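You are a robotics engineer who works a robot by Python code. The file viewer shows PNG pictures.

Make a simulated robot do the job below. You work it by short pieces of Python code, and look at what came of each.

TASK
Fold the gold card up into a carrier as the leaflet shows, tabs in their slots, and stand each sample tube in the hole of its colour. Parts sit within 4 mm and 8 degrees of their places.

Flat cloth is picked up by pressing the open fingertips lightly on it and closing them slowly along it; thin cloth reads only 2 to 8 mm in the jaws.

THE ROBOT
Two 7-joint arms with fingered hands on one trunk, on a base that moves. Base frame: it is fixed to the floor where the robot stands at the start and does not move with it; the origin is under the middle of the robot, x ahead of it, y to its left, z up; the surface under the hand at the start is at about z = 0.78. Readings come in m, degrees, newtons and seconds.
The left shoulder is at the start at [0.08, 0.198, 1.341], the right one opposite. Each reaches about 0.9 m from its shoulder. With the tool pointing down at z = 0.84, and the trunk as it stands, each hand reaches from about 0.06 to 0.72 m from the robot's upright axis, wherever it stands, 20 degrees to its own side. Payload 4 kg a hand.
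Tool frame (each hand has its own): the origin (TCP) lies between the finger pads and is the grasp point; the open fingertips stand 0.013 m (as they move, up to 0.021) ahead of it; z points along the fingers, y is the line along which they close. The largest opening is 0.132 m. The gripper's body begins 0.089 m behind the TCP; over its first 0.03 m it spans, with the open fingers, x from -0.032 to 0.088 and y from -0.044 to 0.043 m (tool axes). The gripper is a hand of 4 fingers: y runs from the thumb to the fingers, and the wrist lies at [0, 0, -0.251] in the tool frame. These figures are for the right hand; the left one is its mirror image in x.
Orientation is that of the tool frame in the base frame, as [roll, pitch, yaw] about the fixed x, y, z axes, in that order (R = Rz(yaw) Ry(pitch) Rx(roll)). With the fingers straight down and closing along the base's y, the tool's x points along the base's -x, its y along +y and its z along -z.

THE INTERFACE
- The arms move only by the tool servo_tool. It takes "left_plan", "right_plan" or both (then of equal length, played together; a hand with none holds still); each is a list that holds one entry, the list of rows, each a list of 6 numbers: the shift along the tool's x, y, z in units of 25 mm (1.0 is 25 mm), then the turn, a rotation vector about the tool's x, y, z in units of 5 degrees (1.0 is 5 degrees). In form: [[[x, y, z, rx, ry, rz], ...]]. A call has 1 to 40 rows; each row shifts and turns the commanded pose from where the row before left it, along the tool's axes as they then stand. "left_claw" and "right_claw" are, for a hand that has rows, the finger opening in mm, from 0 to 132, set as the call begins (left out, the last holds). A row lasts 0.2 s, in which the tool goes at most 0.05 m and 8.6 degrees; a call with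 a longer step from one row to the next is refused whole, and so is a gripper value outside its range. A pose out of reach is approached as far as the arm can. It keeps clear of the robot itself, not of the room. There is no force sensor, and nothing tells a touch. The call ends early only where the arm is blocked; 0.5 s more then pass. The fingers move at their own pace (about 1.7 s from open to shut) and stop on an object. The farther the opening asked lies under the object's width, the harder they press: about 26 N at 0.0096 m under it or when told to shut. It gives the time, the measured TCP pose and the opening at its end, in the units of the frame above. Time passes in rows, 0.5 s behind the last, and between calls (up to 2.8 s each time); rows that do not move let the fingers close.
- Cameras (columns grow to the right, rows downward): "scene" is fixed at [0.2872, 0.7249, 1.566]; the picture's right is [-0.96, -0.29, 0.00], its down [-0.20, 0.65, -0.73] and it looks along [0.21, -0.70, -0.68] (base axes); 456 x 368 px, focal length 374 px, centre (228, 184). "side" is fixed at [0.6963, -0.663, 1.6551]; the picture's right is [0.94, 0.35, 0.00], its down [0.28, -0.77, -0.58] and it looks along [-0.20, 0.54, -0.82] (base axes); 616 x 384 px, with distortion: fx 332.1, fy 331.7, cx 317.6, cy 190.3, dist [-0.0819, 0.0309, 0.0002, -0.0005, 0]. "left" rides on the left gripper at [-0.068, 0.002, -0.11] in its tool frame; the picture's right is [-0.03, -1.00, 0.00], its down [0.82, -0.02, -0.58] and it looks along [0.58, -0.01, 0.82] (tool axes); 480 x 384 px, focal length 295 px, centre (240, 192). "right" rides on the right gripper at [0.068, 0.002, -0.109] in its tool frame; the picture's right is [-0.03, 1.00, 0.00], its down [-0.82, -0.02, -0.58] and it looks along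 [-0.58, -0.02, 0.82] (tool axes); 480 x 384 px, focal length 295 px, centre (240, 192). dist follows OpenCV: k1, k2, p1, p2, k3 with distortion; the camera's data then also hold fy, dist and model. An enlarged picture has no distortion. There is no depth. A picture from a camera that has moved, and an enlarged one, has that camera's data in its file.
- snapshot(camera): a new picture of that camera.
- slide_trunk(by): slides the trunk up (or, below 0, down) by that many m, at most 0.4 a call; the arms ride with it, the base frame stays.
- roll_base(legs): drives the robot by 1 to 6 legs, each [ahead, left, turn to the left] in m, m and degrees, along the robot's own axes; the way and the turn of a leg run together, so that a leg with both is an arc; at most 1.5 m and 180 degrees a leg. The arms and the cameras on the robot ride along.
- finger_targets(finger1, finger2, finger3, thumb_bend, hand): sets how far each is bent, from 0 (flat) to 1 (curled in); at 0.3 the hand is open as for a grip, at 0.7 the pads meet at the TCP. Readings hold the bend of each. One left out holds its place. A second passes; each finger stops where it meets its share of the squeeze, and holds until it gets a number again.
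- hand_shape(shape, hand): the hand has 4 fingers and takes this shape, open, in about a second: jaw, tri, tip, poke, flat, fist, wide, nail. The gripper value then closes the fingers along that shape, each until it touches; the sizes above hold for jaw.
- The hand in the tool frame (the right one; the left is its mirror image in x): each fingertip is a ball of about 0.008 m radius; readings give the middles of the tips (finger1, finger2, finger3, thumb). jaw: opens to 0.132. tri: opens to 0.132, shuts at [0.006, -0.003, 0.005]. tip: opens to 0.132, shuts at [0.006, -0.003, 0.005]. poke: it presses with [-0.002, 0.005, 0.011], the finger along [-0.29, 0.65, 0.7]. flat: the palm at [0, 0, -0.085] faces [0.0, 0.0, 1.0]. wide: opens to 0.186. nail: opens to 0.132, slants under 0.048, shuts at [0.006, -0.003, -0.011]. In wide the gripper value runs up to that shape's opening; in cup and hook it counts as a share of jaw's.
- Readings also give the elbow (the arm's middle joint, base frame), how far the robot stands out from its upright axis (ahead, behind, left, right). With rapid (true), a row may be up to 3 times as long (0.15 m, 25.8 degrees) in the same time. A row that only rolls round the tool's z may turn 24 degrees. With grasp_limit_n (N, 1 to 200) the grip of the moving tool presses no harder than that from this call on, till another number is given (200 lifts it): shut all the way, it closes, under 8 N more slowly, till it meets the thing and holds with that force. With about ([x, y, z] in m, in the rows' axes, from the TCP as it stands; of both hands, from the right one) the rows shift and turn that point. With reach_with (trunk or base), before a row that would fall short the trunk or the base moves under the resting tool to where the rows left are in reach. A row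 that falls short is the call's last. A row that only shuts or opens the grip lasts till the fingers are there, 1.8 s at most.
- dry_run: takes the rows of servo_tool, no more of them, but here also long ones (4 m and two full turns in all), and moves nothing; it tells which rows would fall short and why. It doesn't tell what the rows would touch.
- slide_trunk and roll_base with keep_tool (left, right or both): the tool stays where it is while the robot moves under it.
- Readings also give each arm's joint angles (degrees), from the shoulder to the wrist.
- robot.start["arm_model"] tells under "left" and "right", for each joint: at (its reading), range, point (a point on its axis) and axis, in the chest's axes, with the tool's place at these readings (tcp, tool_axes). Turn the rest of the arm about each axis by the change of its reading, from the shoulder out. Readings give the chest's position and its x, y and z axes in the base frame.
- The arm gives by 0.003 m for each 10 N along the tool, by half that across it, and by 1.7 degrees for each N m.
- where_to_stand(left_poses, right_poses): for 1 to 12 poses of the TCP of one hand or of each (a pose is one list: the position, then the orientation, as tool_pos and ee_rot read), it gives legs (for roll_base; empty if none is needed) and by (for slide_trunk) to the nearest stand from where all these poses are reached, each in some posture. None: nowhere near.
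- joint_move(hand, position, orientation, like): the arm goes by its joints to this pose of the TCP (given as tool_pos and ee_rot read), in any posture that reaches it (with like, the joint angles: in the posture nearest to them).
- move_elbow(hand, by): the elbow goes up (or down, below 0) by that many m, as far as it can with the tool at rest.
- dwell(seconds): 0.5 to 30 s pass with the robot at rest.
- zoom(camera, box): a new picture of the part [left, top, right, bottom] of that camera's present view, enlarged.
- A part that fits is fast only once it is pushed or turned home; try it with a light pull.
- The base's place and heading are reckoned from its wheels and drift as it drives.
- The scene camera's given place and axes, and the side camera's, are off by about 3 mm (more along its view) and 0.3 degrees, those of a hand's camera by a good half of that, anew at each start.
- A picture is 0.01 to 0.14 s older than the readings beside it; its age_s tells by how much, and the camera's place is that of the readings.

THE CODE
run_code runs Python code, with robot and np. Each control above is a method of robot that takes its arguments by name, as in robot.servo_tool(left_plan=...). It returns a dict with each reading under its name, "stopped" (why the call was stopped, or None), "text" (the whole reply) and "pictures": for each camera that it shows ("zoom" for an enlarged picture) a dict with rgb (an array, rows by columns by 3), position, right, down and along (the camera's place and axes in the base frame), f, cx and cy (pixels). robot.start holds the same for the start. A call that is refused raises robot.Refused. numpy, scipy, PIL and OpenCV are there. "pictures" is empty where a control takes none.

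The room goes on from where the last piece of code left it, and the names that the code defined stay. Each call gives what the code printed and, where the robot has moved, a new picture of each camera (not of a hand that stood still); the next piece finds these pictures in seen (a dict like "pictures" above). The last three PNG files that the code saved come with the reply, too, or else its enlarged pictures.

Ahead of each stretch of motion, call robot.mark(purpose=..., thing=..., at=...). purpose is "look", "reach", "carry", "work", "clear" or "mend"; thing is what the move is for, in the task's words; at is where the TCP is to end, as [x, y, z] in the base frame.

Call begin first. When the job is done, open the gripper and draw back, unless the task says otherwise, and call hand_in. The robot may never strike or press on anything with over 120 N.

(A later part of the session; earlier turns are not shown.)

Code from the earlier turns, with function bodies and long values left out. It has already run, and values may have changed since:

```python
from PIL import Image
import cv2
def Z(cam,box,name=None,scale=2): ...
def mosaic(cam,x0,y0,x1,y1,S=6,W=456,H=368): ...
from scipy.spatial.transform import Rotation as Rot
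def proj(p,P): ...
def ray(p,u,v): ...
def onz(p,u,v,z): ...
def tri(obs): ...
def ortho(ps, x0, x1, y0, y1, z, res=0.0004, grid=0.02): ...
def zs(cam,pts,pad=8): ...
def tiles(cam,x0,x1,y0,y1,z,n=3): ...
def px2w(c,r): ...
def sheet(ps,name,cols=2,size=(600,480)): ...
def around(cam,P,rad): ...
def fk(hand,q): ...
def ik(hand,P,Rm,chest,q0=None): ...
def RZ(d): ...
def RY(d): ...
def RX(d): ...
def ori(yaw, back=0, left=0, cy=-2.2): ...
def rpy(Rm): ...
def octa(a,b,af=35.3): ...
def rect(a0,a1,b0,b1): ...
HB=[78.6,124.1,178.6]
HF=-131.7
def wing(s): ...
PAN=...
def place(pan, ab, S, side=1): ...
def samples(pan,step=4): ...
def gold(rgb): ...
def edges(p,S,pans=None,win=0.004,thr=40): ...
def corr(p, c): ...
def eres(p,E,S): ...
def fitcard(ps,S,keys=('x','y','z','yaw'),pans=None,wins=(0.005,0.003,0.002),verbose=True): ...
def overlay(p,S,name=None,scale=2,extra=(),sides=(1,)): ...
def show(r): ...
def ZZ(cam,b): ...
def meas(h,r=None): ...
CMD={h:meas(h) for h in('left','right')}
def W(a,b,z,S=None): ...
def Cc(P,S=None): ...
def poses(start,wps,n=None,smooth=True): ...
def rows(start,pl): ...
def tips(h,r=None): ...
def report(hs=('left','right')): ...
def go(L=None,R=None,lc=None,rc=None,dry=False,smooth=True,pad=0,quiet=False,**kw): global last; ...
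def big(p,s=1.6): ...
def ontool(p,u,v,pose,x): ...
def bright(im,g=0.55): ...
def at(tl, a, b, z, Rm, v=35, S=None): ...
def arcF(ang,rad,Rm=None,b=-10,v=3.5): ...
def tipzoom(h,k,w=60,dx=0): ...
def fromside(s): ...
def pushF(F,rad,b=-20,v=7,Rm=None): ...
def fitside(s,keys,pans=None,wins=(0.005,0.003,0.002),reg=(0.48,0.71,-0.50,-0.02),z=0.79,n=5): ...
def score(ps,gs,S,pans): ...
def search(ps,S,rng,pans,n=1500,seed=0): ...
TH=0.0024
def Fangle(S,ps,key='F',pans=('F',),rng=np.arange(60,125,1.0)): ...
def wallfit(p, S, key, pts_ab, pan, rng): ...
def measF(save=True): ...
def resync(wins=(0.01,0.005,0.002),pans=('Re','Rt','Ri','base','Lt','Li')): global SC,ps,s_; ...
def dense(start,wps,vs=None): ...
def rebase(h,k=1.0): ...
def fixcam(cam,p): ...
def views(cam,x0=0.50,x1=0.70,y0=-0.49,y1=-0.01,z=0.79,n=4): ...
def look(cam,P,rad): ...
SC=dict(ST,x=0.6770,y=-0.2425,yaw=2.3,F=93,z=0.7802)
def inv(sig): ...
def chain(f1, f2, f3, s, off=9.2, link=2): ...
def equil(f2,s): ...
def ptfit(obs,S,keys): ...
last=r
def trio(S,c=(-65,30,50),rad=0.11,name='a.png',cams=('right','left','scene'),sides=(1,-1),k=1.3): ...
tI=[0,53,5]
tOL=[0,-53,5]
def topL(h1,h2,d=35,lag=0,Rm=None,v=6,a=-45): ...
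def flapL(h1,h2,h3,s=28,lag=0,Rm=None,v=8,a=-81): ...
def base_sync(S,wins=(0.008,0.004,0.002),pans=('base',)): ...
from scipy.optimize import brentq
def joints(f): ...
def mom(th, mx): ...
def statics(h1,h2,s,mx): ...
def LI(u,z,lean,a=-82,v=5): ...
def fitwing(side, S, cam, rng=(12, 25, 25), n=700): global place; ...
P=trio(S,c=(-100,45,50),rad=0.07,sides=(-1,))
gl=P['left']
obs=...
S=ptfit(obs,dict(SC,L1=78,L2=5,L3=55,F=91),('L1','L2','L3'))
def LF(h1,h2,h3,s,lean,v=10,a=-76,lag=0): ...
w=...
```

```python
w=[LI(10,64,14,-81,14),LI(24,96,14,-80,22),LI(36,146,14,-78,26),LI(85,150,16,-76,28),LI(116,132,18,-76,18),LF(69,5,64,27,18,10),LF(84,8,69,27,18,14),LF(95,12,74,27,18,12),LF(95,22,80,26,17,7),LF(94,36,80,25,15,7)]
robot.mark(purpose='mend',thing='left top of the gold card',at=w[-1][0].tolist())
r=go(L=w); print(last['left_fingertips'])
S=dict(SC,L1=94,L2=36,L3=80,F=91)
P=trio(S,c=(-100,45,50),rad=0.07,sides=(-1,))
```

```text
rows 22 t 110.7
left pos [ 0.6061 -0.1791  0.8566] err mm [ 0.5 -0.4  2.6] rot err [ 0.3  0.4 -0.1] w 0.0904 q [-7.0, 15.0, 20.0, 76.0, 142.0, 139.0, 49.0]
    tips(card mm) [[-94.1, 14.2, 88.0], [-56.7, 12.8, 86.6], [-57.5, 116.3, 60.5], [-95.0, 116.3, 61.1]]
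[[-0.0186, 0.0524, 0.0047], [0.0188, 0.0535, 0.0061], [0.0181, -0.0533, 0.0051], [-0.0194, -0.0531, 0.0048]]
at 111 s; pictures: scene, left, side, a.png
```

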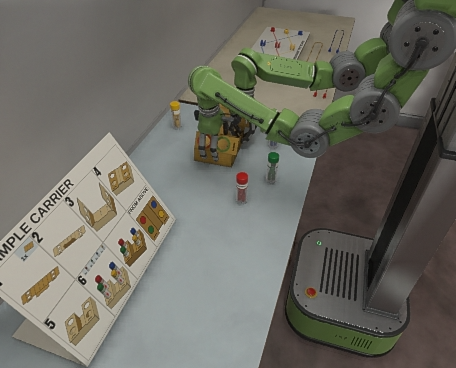

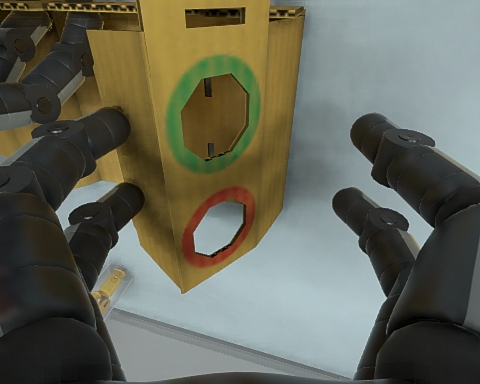

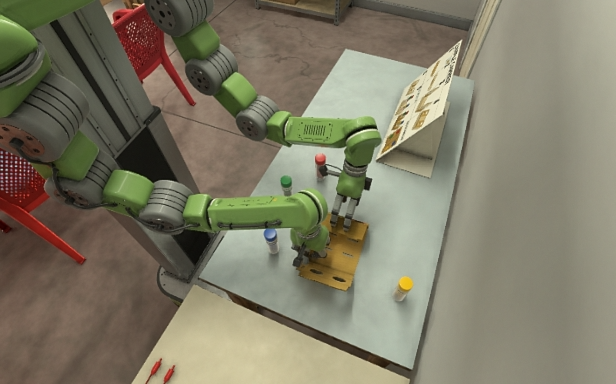

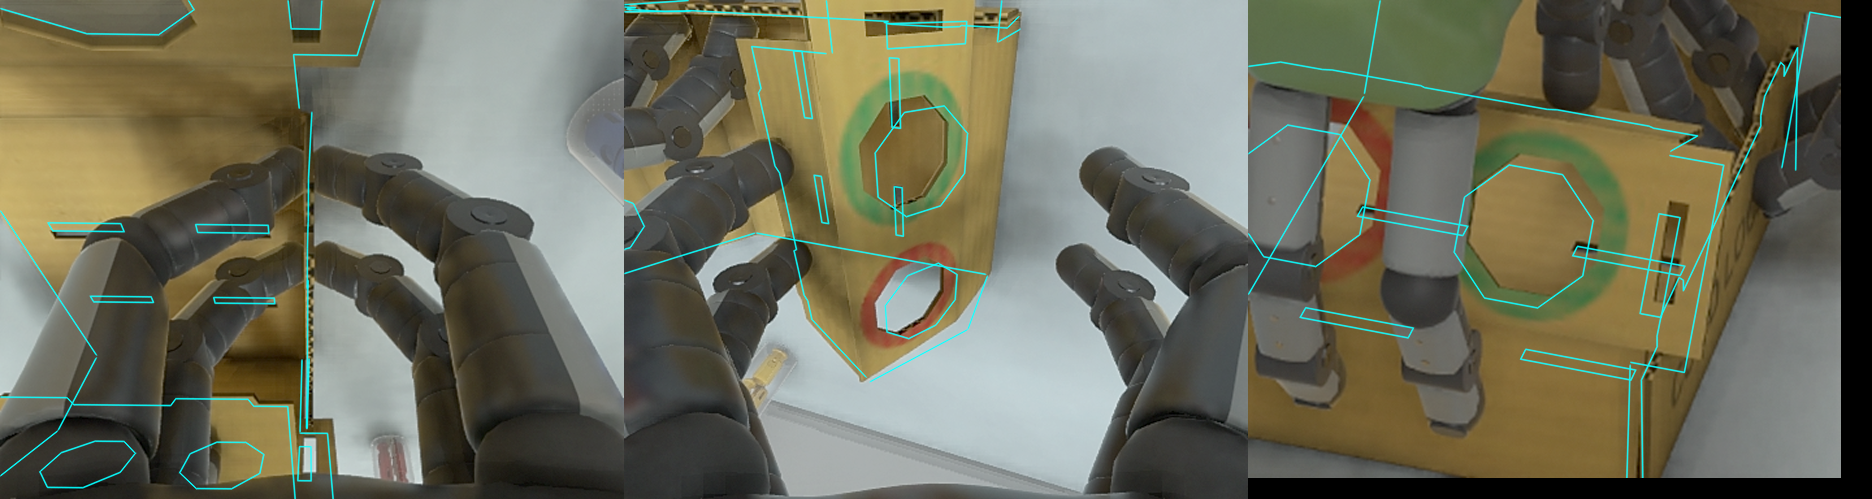

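```python
import inspect
print(SC)
report()
```

```text
{'x': np.float64(0.6818700897433079), 'y': np.float64(-0.24485981576228627), 'z': 0.7802, 'yaw': np.float64(0.2503383386567236), 'F': 93, 'L1': 0, 'L2': 0, 'L3': 0, 'R1': 53, 'R2': 1, 'R3': 0}
left pos [ 0.6061 -0.1791  0.8566] err mm [ 0.5 -0.4  2.6] rot err [ 0.3  0.4 -0.1] w 0.0904 q [-7.0, 15.0, 20.0, 76.0, 142.0, 139.0, 49.0]
    tips(card mm) [[-94.1, 14.2, 88.0], [-56.7, 12.8, 86.6], [-57.5, 116.3, 60.5], [-95.0, 116.3, 61.1]]
right pos [ 0.5492 -0.2974  0.811 ] err mm [0.4 0.7 1.1] rot err [ 0.2 -0.4 -0. ] w 0.0015 q [-17.0, -8.0, 51.0, 58.0, 145.0, 122.0, -27.0]
    tips(card mm) [[-138.1, -70.0, 27.8], [-138.7, -33.5, 31.7], [-126.6, -33.2, 30.5], [-125.5, -69.6, 27.4]]
at 111 s; pictures: none, as the robot has not moved
```

```python
S=dict(SC); S.update(L1=103.5,L2=20,L3=82)
PL=robot.snapshot(camera='left')['pictures']['left']; PR=robot.snapshot(camera='right')['pictures']['right']
Ps=look('side',W(-65,30,50),0.11); Pc=look('scene',W(-65,30,50),0.11)
sheet([bright(overlay(p,S,None,1.6,sides=(1,)),0.7) for p in (PL,PR)],'a.png',2)
sheet([bright(overlay(p,S,None,1.5,sides=(1,)),0.7) for p in (Ps,Pc)],'b.png',2)
sheet([bright(cv2.resize(p['rgb'],None,fx=1.6,fy=1.6),0.7) for p in (PL,PR)],'c.png',2)
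```

```text
at 111 s; pictures: a.png, b.png, c.png
```

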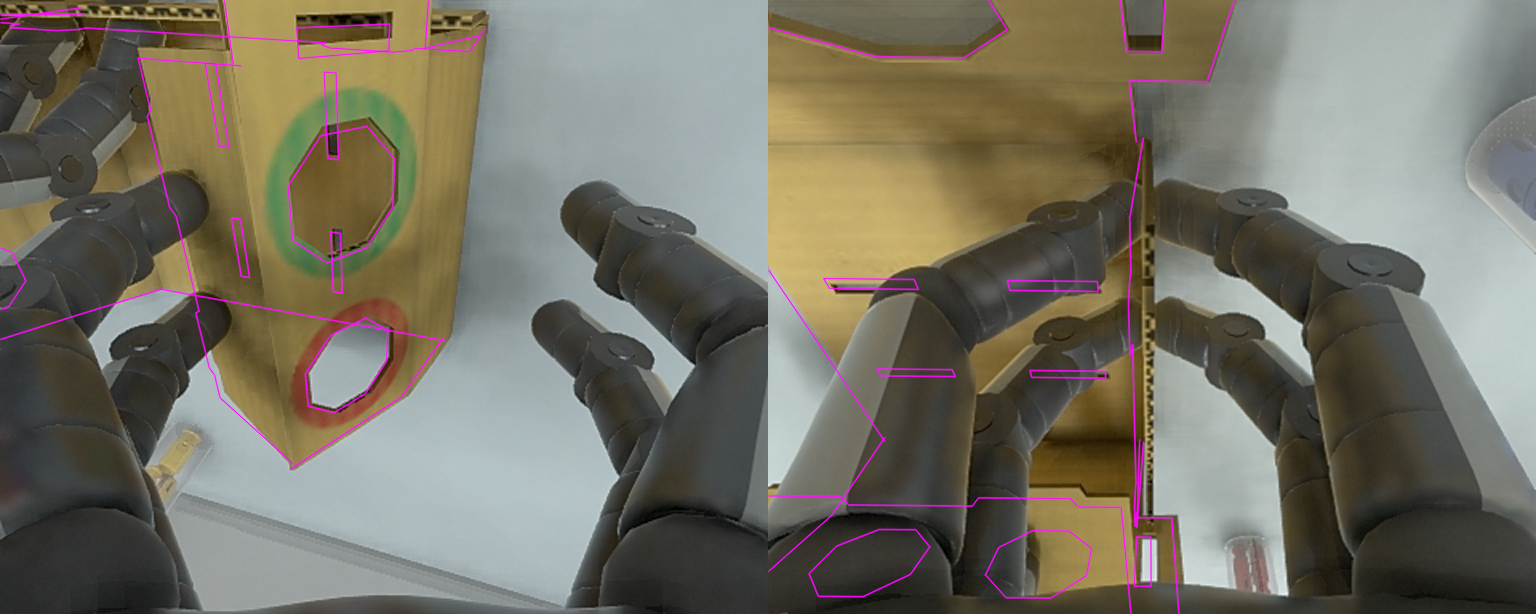

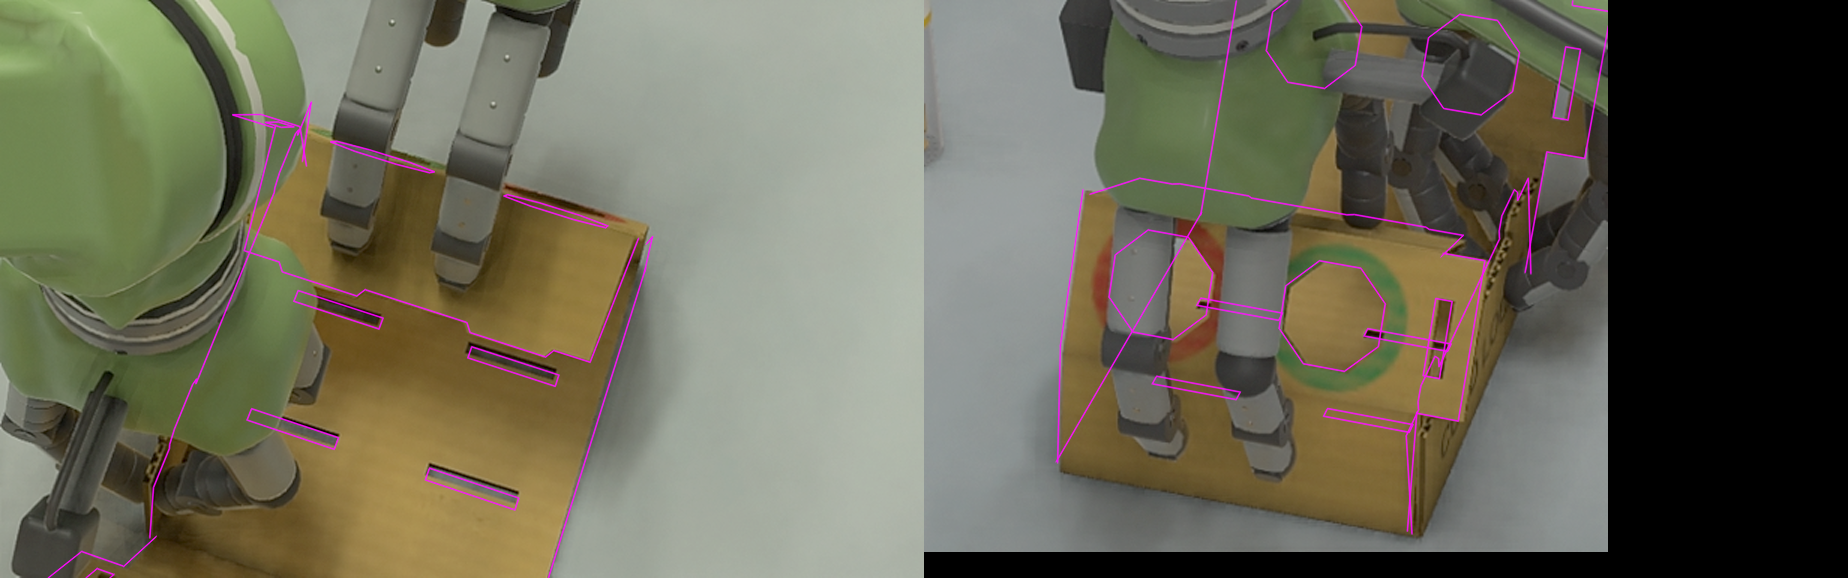

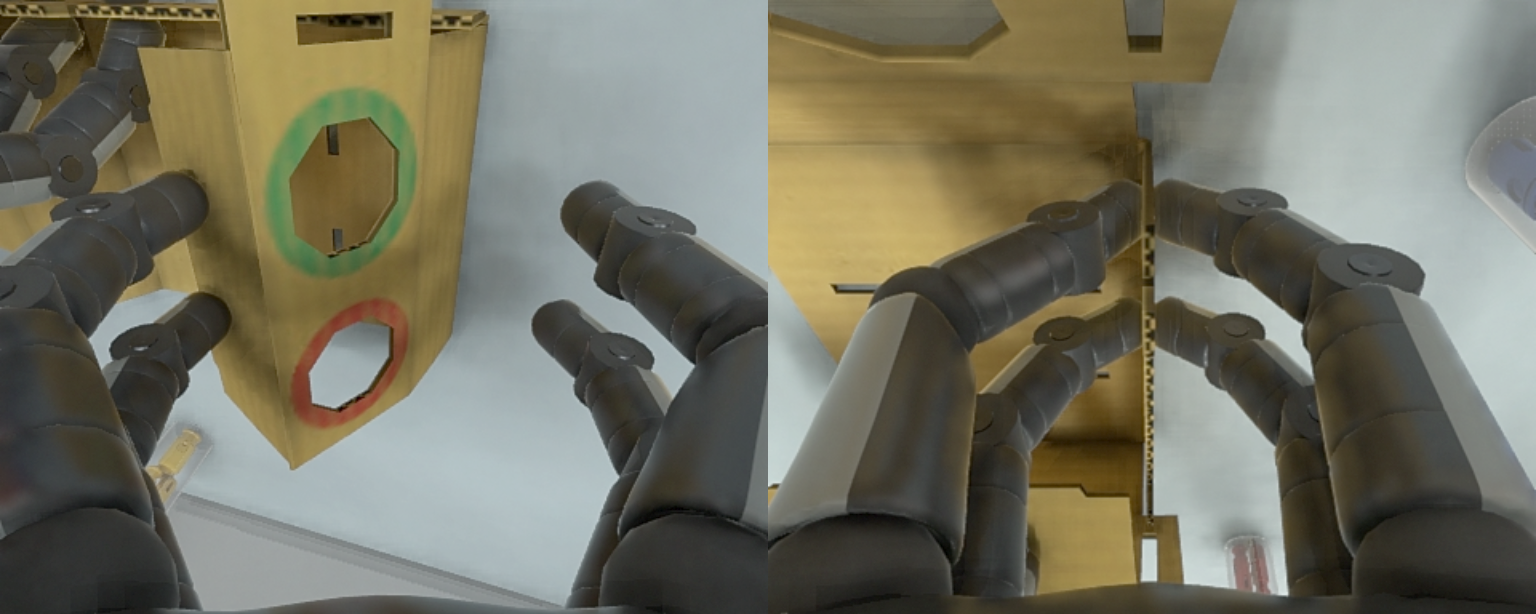

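```python
z1=ZZ('left',[130,0,330,110]); z2=look('scene',W(-131,65,45),0.04); z3=ZZ('right',[240,300,345,384])
sheet([bright(z1['rgb'],0.7),bright(z2['rgb'],0.6),bright(z3['rgb'],0.7)],'a.png',3)
sheet([bright(overlay(z1,S,None,1.5,sides=(1,-1)),0.7),bright(overlay(z2,S,None,1.5,sides=(1,-1)),0.6)],'b.png',2)
print(z1['rgb'].shape,z2['rgb'].shape)
```

```text
(384, 480, 3) (368, 456, 3)
at 111 s; pictures: a.png, b.png
```

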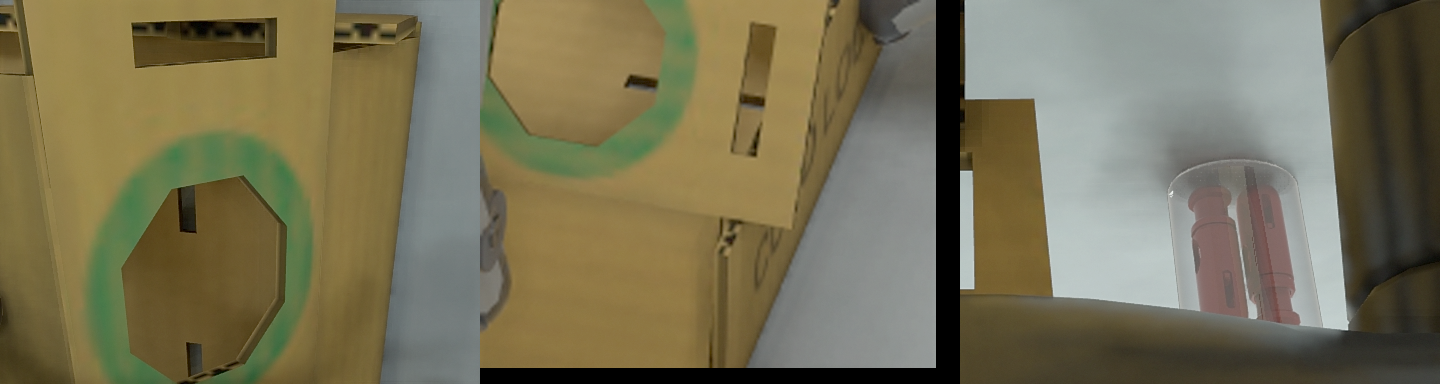

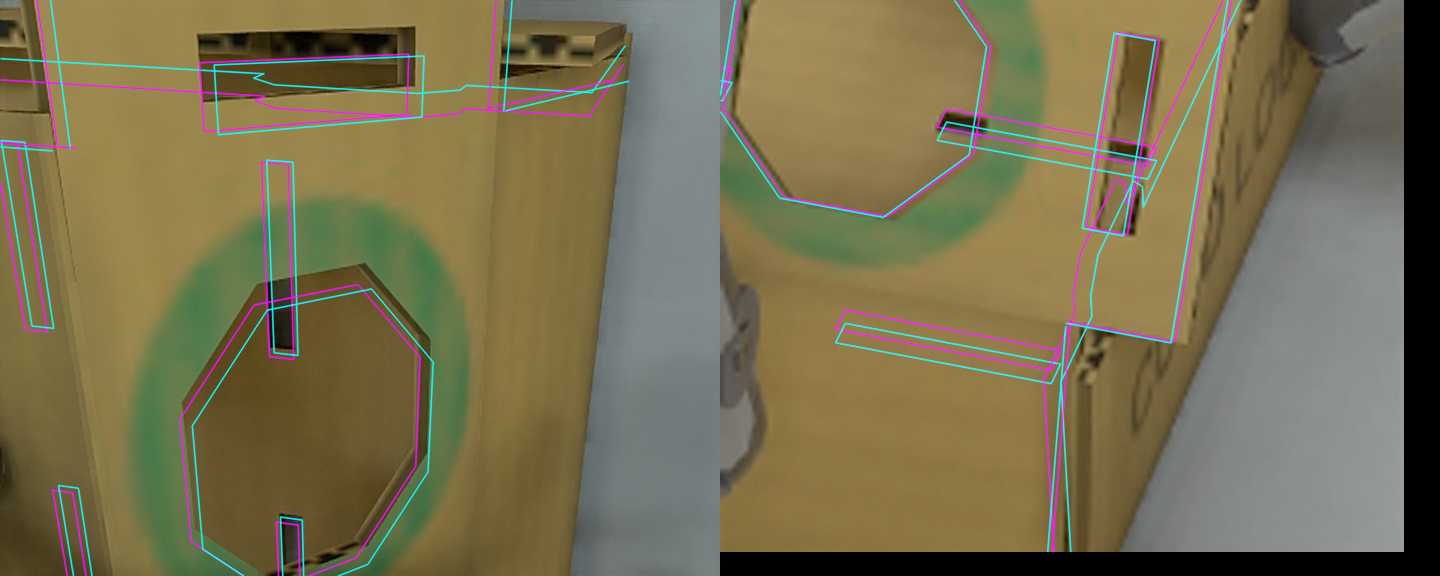

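```python
ps=views('side',n=3,y0=-0.40,y1=-0.1)+[look('scene',W(-100,60,40),0.06),look('scene',W(-30,60,40),0.06),look('side',W(-20,30,60),0.06)]
S2,E=fitcard(ps,S,keys=('x','y','yaw','L1','L2','L3'),pans=['base','Le','Lt','Li'],wins=(0.005,0.003,0.002))
S3,E=fitcard([PL,z1],S2,keys=('x','y','L1','L2','L3'),pans=['Le','Lt','Li'],wins=(0.004,0.003,0.002))
sheet([bright(overlay(p,S2,None,1.3,sides=(1,-1)),0.7) for p in ps[-3:]],'a.png',3)
sheet([bright(overlay(p,S3,None,1.6,sides=(1,-1)),0.7) for p in (PL,z1)],'b.png',2)
print(HB,HF,TH)
for k in PAN: print(k,[np.round(L,1).tolist() for L in PAN[k]][:1])
```

```text
{'x': 0.6807, 'y': -0.2424, 'yaw': 1.1638, 'L1': 101.6675, 'L2': 28.1923, 'L3': 74.4263} 367 med 0.12
{'x': 0.6794, 'y': -0.2404, 'L1': 104.27, 'L2': 19.1571, 'L3': 80.1358} 46 med 0.15
[78.6, 124.1, 178.6] -131.7 0.0024
base [[[0.0, -78.6], [0.0, 78.6]]]
F [[[-131.7, 78.6], [-174.5, 78.6], [-174.5, 64.0], [-178.0, 64.0], [-181.8, 60.0], [-181.8, 43.0], [-178.0, 39.0], [-174.5, 39.0], [-174.5, -39.0], [-178.0, -39.0], [-181.8, -43.0], [-181.8, -60.0], [-178.0, -64.0], [-174.5, -64.0], [-174.5, -78.6], [-131.7, -78.6]]]
Le [[[0.0, 78.6], [0.0, 124.1]]]
Lt [[[0.0, 124.1], [0.0, 178.6]]]
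Li [[[-3.0, 178.6], [-6.3, 221.7], [-18.5, 221.7], [-20.4, 224.5], [-46.0, 224.5], [-48.0, 221.7], [-83.0, 221.7], [-85.0, 224.5], [-111.0, 224.5], [-113.0, 221.7], [-125.3, 221.7], [-128.3, 178.6]]]
Re [[[0.0, -78.6], [0.0, -124.1]]]
Rt [[[0.0, -124.1], [0.0, -178.6]]]
Ri [[[-3.0, -178.6], [-6.3, -221.7], [-18.5, -221.7], [-20.4, -224.5], [-46.0, -224.5], [-48.0, -221.7], [-83.0, -221.7], [-85.0, -224.5], [-111.0, -224.5], [-113.0, -221.7], [-125.3, -221.7], [-128.3, -178.6]]]
at 111 s; pictures: b.png
```

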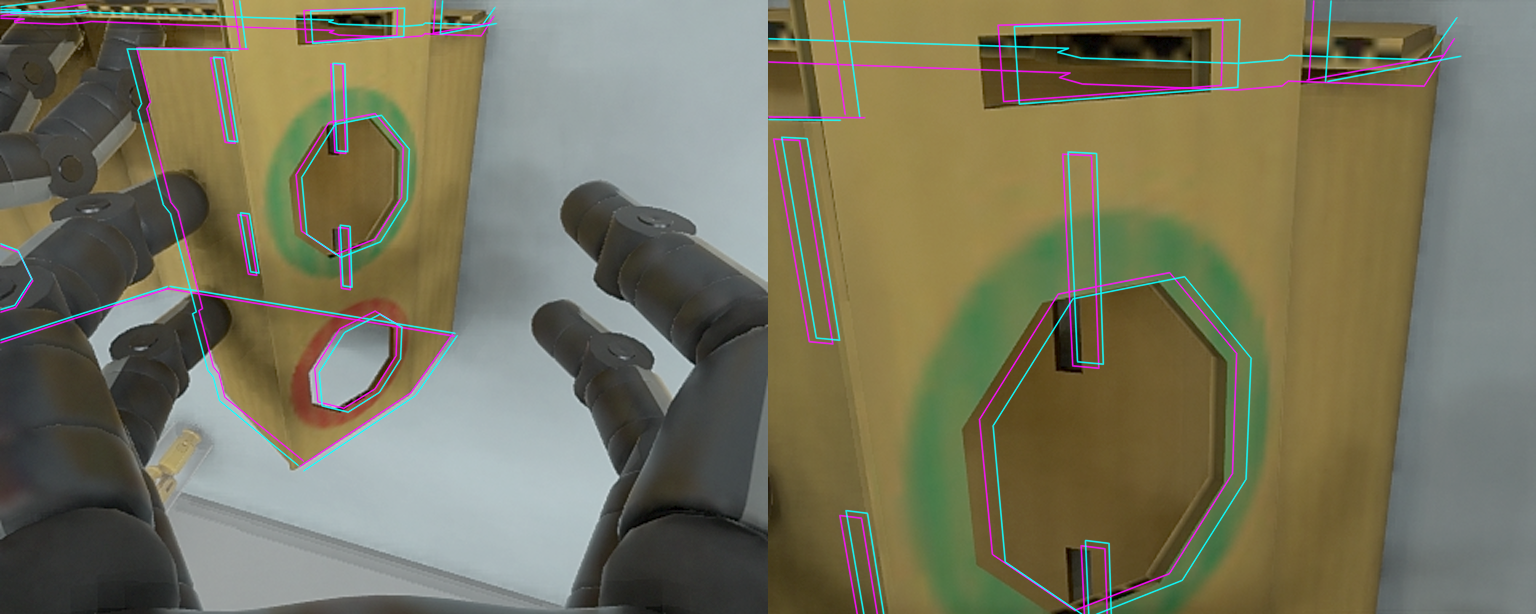

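```python
import os; print(os.getcwd())
pa=look('scene',W(-65,55,40),0.085); pb=look('side',W(-30,30,50),0.075)
sheet([bright(overlay(p,S2,None,2,sides=(1,-1)),0.7) for p in (pa,pb)],'d.png',2)
sheet([bright(cv2.resize(p['rgb'],None,fx=2,fy=2,interpolation=cv2.INTER_CUBIC),0.7) for p in (pa,pb)],'e.png',2)
print(pa['rgb'].shape,pb['rgb'].shape)
```

```text
/workdir/runs/start0
(368, 456, 3) (385, 616, 3)
at 111 s; pictures: none, as the robot has not moved
```

View /workdir/runs/start0/d.png

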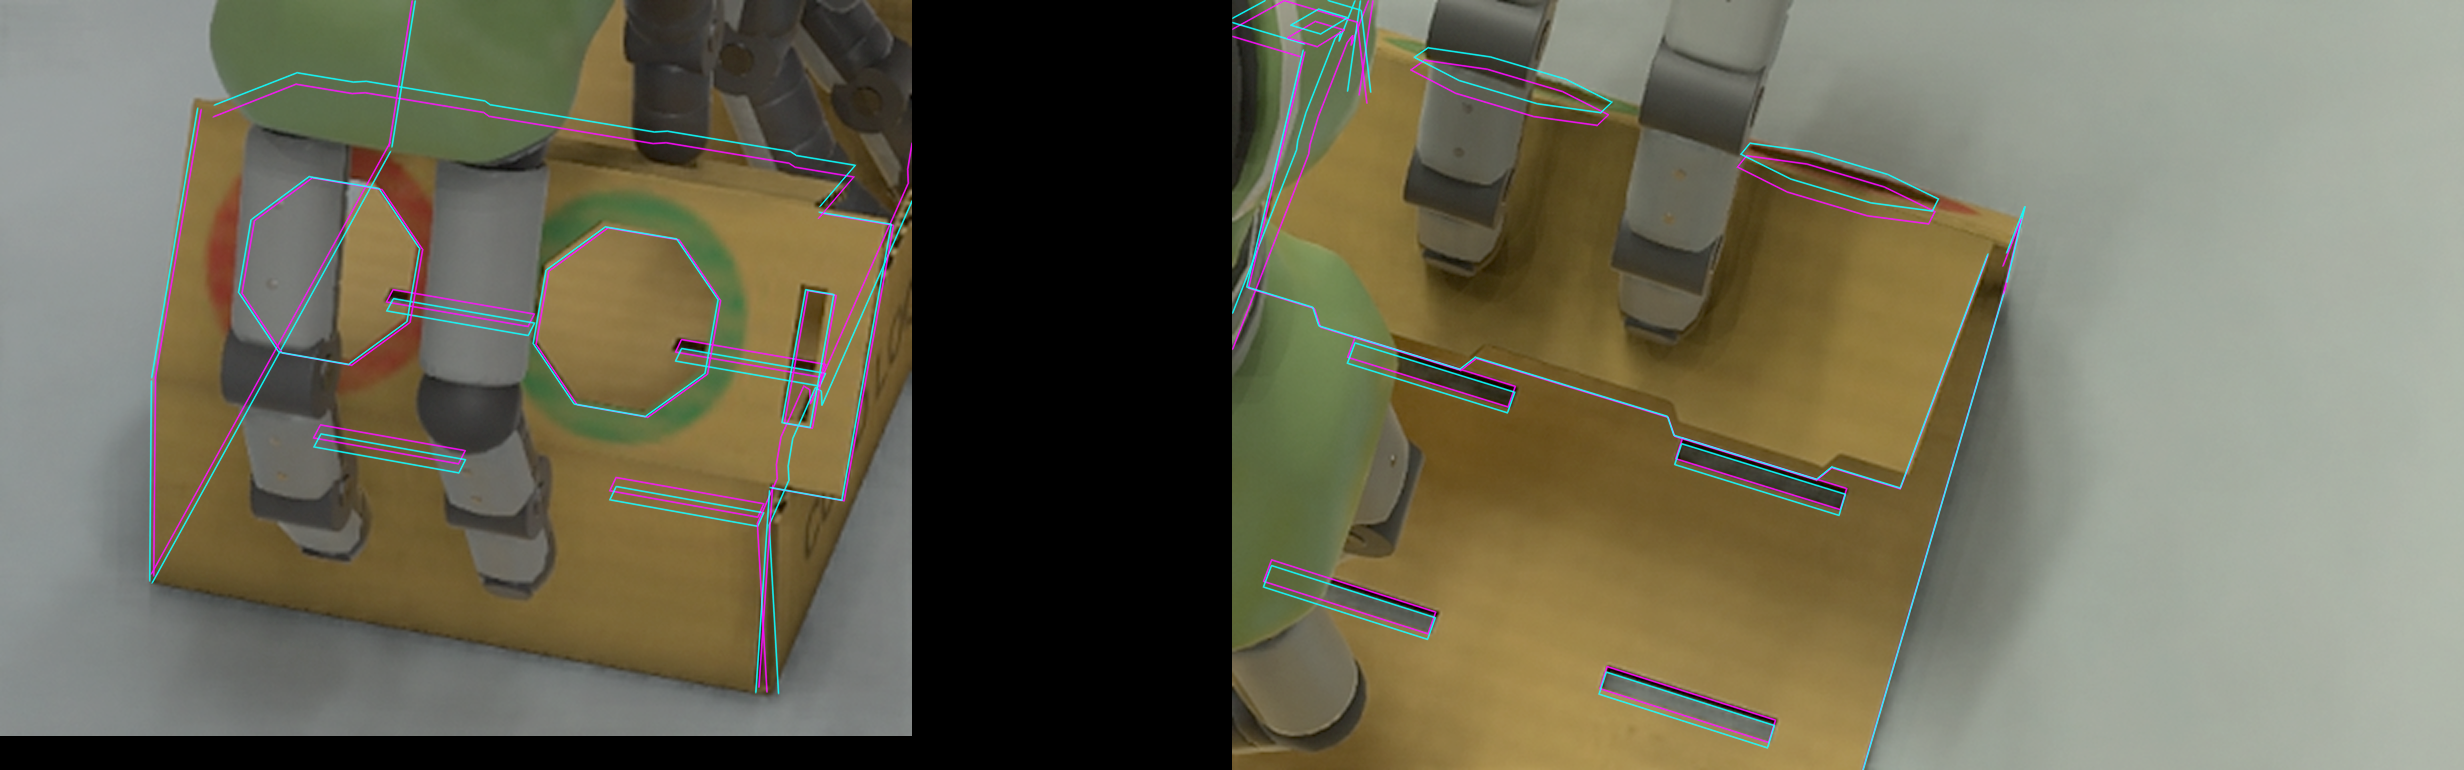

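View /workdir/runs/start0/e.png

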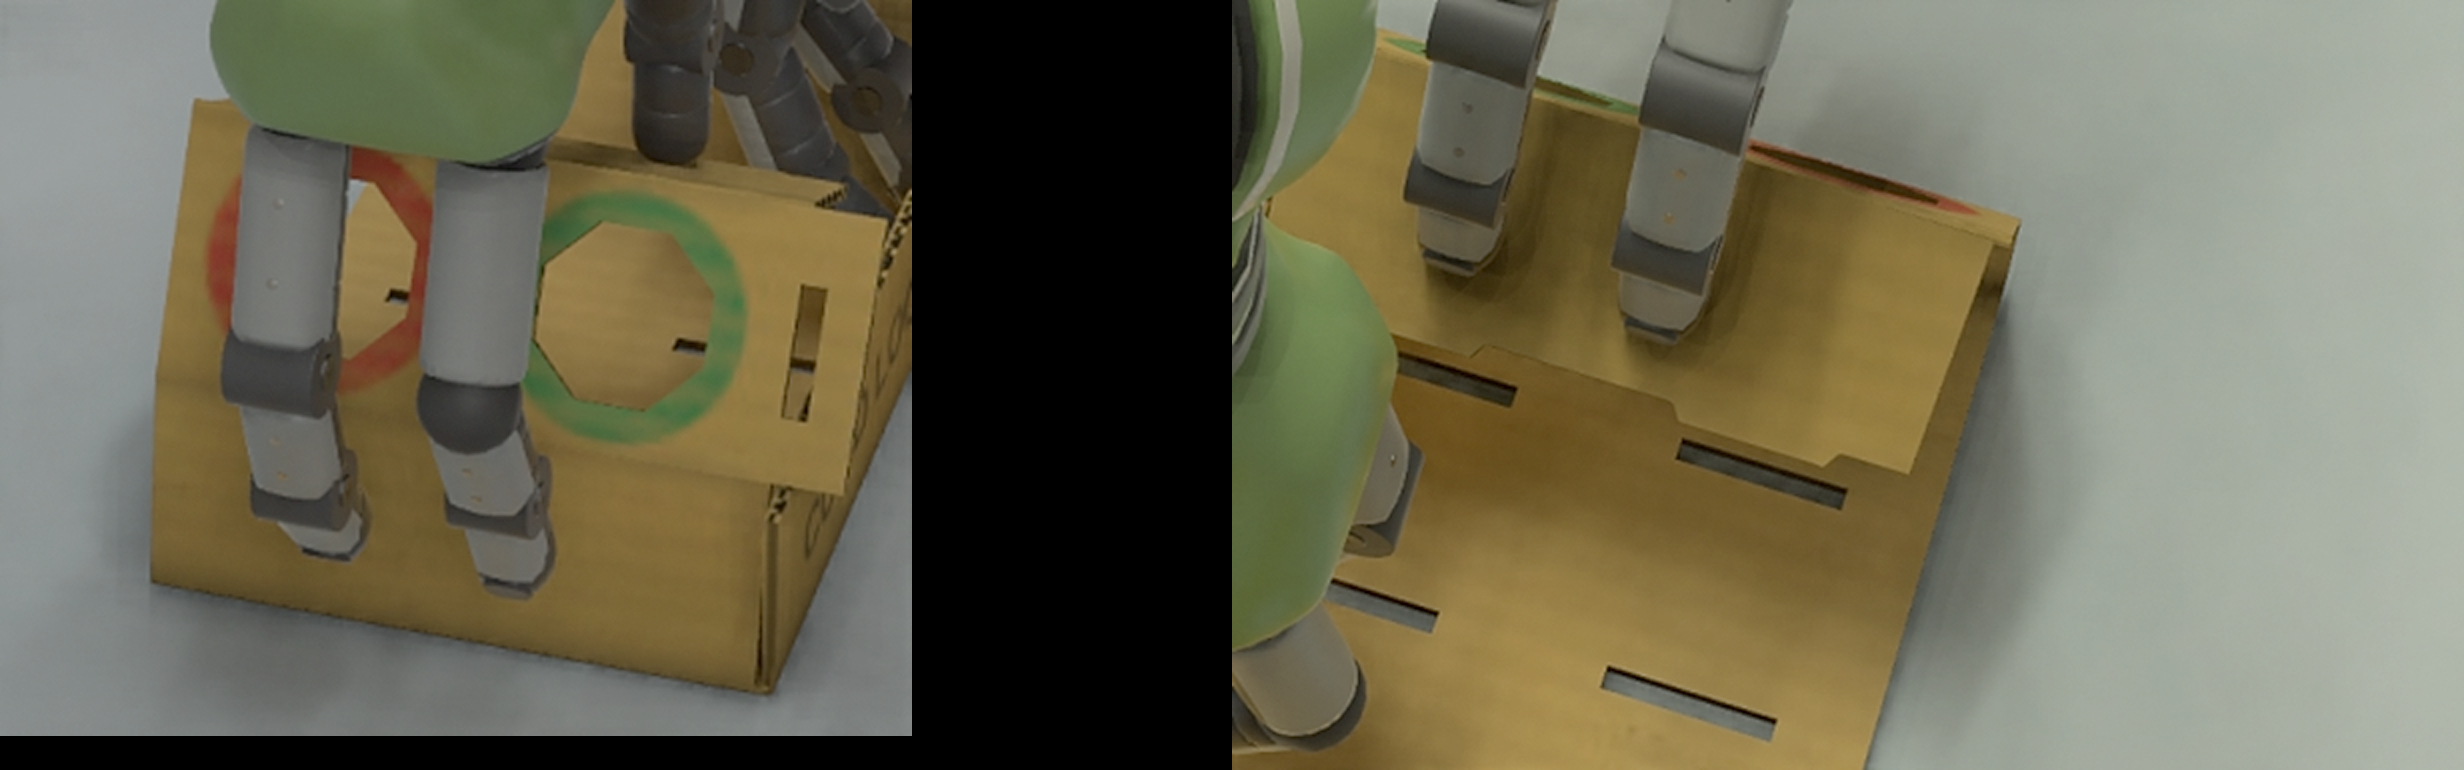

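```python
for k in ('Le','Lt','base'): print(k,[np.round(L,1).tolist() for L in PAN[k]])
h=lambda u,v:(u/2,v/2); g=lambda u,v:((u-1232)/2,v/2); l=lambda u,v:(u/1.6,v/1.6)
obs=[(pa,'Le',(0,78.6),-1,*h(151,582)),(pa,'Lt',(0,178.6),-1,*h(194,100)),(pa,'Lt',(0,124.1),-1,*h(156,375)),
(pb,'Li',(-6.3,221.7),-1,*g(1910,472)),(pb,'Li',(-3,178.6),-1,*g(1992,239)),(pb,'Lt',(0,178.6),-1,*g(2020,218)),
(pb,'Li',(-48,221.7),-1,*g(1672,401)),(pb,'Li',(-83,221.7),-1,*g(1486,345)),
(pb,'base',(-19.5,26.9),1,*g(1847,489)),(pb,'base',(-46.5,26.9),1,*g(1682,439)),(pb,'base',(-19.5,-22.3),1,*g(1777,719)),(pb,'base',(-46.5,-22.3),1,*g(1608,666)),
(PL,'Lt',(0,178.6),-1,*l(293,468)),(PL,'Li',(-125.3,221.7),-1,*l(138,48)),(PL,'Le',(0,78.6),-1,*l(452,334)),
(PL,'Lt',(-134.3,137.1),-1,*l(391,12)),(PL,'Lt',(-128.6,163.4),-1,*l(298,45)),(pa,'Lt',(-134.3,163.4),-1,*h(827,288)),(pa,'Lt',(-128.6,137.1),-1,*h(782,417))]
S4=ptfit(obs,S2,('x','y','yaw','L1','L2','L3'))
S5=ptfit(obs,S2,('x','y','yaw','L1','L2','L3','z','roll','pitch'))
print(Cc(tips('left'),S4), chain(S4['L1'],S4['L2'],S4['L3'],23))
```

```text
Le [[[0.0, 78.6], [0.0, 124.1]], [[-128.5, 78.6], [-128.5, 124.1]]]
Lt [[[0.0, 124.1], [0.0, 178.6]], [[-128.5, 124.1], [-143.1, 124.1], [-143.1, 178.6], [-128.5, 178.6]], [[-14.8, 158.5], [-14.8, 143.9], [-25.2, 133.5], [-39.8, 133.5], [-50.2, 143.9], [-50.2, 158.5], [-39.8, 168.8], [-25.2, 168.8], [-14.9, 158.5]], [[-76.4, 158.5], [-76.4, 143.9], [-86.7, 133.5], [-101.3, 133.5], [-111.6, 143.9], [-111.6, 158.5], [-101.3, 168.8], [-86.7, 168.8], [-76.4, 158.5]], [[-134.3, 137.0], [-134.3, 163.3], [-128.6, 163.3], [-128.6, 137.0], [-134.3, 137.0]]]
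base [[[0.0, -78.6], [0.0, 78.6]], [[-49.4, 22.3], [-49.4, 26.9], [-17.5, 26.9], [-17.5, 22.3], [-49.4, 22.3]], [[-114.2, 22.3], [-114.2, 26.9], [-82.3, 26.9], [-82.3, 22.3], [-114.2, 22.3]], [[-49.4, -22.3], [-49.4, -26.9], [-17.5, -26.9], [-17.5, -22.3], [-49.4, -22.3]], [[-114.2, -22.3], [-114.2, -26.9], [-82.3, -26.9], [-82.3, -22.3], [-114.2, -22.3]]]
{'x': 0.6807, 'y': -0.2425, 'yaw': 1.3667, 'L1': 104.8607, 'L2': 18.7326, 'L3': 86.8212} res [ 0.1 -0.2 -0.   0.6  0.3 -0.2 -0.8 -0.4  0.  -0.7 -1.6  2.6  0.2 -0.3
 -0.8 -0.7 -2.2 -0.6  2.7  0.8 -2.2 -0.3  2.6  1.2  1.4  0.9  0.2  1.1
  0.3  1.1  0.1  0.2  0.2  0.7  1.5  0.   0.8 -0.1]
{'x': 0.6806, 'y': -0.2431, 'yaw': 1.3799, 'L1': 105.5597, 'L2': 19.58, 'L3': 86.9036, 'z': 0.7821, 'roll': -1.5847, 'pitch': 0.0935} res [ 0.4 -0.4 -0.1  0.7  0.3 -0.1 -0.7 -0.3  0.1 -0.6 -1.5  2.7  0.3 -0.2
 -0.7 -0.7 -2.2 -0.6  2.6  0.8 -2.2 -0.8  2.5  0.6  1.4  0.9  0.2  1.1
 -0.3  0.8  0.1  0.3  0.2  0.8  1.4 -0.1  0.7 -0.2]
[[-92.6  13.7  88. ]
 [-55.3  11.5  86.6]
 [-54.  115.   60.5]
 [-91.5 115.7  61.1]] [12.28374827 88.26602702]
at 111 s; pictures: none, as the robot has not moved
```

```python
q=lambda u,v:(u/1.5,v/1.5)
obsF=[(z1,'F',(-174.5,78.6),-1,*q(593,37)),(z1,'F',(-174.5,78.6),1,*q(593,63)),(z1,'F',(-131.7,78.6),-1,*q(625,24)),(z1,'Lt',(-134.3,137),-1,*q(415,27)),(z1,'Lt',(-128.6,137),-1,*q(415,84)),(z1,'Lt',(-134.3,163.3),-1,*q(198,35)),(z1,'Lt',(-128.6,163.3),-1,*q(202,101))]
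S6=ptfit(obsF,S4,('x','y','F'))
SC.update(x=S4['x'],y=S4['y'],yaw=S4['yaw'],F=S6['F'])
report()
def vblock(h1,h2,h3,d,lean):
    # midpoint between two ball centres (distance d, line leaning by lean) resting on the ridge
    J=joints((h1,h2))[2]; t=np.radians(h1+h2); f=np.radians(h1+h2+h3)
    e=np.array([np.cos(np.radians(lean)),-np.sin(np.radians(lean))])*d/2
    def dist(P):
        out=[]
        for dr,L in((-np.array([np.cos(t),np.sin(t)]),54.5),(np.array([np.cos(f),np.sin(f)]),43)):
            s=np.clip((P-J)@dr,0,L); out.append((np.linalg.norm(P-J-s*dr),s))
        return out
    best=None
    for du in np.arange(-12,12,0.25):
        zs=np.arange(25,-15,-0.1)
        for dz in zs:
            M=J+[du,dz]
            if min(x[0] for x in dist(M+e)+dist(M-e))<9.3: break
        sc=dz+0.08*abs(du)
        if best is None or sc<best[0]: best=(sc,M,dist(M+e)[0],dist(M-e)[1])
    return best[1],J,best[2],best[3]
for hh in((92,14,75),(92,19,85),(92,30,85),(92,45,80),(92,60,70),(92,75,66),(91,89,66)):
    M,J,o,i=vblock(*hh,22,5); print(hh,M.round(1),(M-J).round(1),np.round(o,1),np.round(i,1))
```

```text
{'x': 0.6803, 'y': -0.2426, 'F': 89.9105} res [ 0.2  0.1 -0.  -0.   0.2 -0.4 -0.3 -0.2 -0.4  0.4  0.  -0.2  0.2  0.4]
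left pos [ 0.6061 -0.1791  0.8566] err mm [ 0.5 -0.4  2.6] rot err [ 0.3  0.4 -0.1] w 0.0904 q [-7.0, 15.0, 20.0, 76.0, 142.0, 139.0, 49.0]
    tips(card mm) [[-92.6, 13.7, 88.0], [-55.3, 11.5, 86.6], [-54.0, 115.0, 60.5], [-91.5, 115.7, 61.1]]
right pos [ 0.5492 -0.2974  0.811 ] err mm [0.4 0.7 1.1] rot err [ 0.2 -0.4 -0. ] w 0.0015 q [-17.0, -8.0, 51.0, 58.0, 145.0, 122.0, -27.0]
    tips(card mm) [[-138.3, -69.7, 27.8], [-138.1, -33.2, 31.7], [-126.0, -33.1, 30.5], [-125.7, -69.5, 27.4]]
(92, 14, 75) [ 62.  108.6] [0.  8.1] [13.1  0. ] [ 9.2 10.8]
(92, 19, 85) [ 55.  103.8] [-2.5  4.8] [9.3 0. ] [ 9.2 11.3]
(92, 30, 85) [46.9 97.5] [-1.2  3.2] [9.4 3.2] [9.2 9. ]
(92, 45, 80) [37.7 88.1] [0.5 2.9] [9.2 7.1] [9.4 6. ]
(92, 60, 70) [31.6 77.9] [2.8 4.2] [ 9.3 10.6] [9.3 2.6]
(92, 75, 66) [29.2 67. ] [5.2 6.7] [ 9.2 14.5] [9.6 0. ]
(91, 89, 66) [23.3 58.3] [ 0.  10.2] [ 9.2 11. ] [15.6  0. ]
at 111 s; pictures: none, as the robot has not moved
```

```python
tM=[0,0,5]
def LM(u,z,lean,v=10,a=-73.5): return at(tM,a,u,z,ori(180,0,lean,cy=SC['yaw']),v)
M,J,o,i=vblock(92,17,82,20,14); print(M,J,o,i)
def step(h,P,Rm,fr,claw=None,pad=0):
    # explicit fractions of a straight move
    global last
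    P0,R0_=CMD[h]; rv=Rot.from_matrix(Rm@R0_.T).as_rotvec()
    pl=[(P0+f*(P-P0),Rot.from_rotvec(rv*f).as_matrix()@R0_) for f in fr]; pl+=[pl[-1]]*pad
    a={h+'_plan':[rows(CMD[h],pl)]}
    if claw is not None: a[h+'_claw']=claw
    last=robot.servo_tool(**a); CMD[h]=pl[-1]; print(last['stopped'],last['time_s']); report([h])
P,Rm,_=LM(M[0],M[1]-1,14)
robot.mark(purpose='work',thing='left top of the gold card',at=P.tolist())
step('left',P,Rm,[0.38,0.6,0.8,0.95,1.0],claw=4,pad=1)
S=dict(SC); S.update(L1=92,L2=17,L3=82)
def chk(S,c=(-65,50,60),rad=0.085,cam='left'):
    global pa,pb,PH
    PH=robot.snapshot(camera=cam)['pictures'][cam]; pa=look('scene',W(*c),rad); pb=look('side',W(*c),rad)
    sheet([bright(overlay(p,S,None,2,sides=(-1,)),0.7) for p in (PH,pa)],'a.png',2)
    sheet([bright(overlay(pb,S,None,2,sides=(-1,)),0.7)],'b.png',1)
chk(S)
```

```text
[ 58.76860848 104.603045  ] [59.26860848 99.603045  ] (np.float64(9.541787163940272), np.float64(0.5560133949253835)) (np.float64(9.229723032333313), np.float64(8.599846485207662))
None 112.4
left pos [ 0.6063 -0.1853  0.8857] err mm [ 0.5 -1.  -0.3] rot err [ 0.3  0.1 -0.1] w 0.0787 q [-9.0, 14.0, 25.0, 76.0, 135.0, 147.0, 46.0]
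    tips(card mm) [[-91.6, 6.9, 116.1], [-54.2, 5.5, 114.9], [-54.7, 90.6, 96.0], [-92.6, 103.7, 92.4]]
at 113 s; pictures: scene, left, side, a.png, b.png
```

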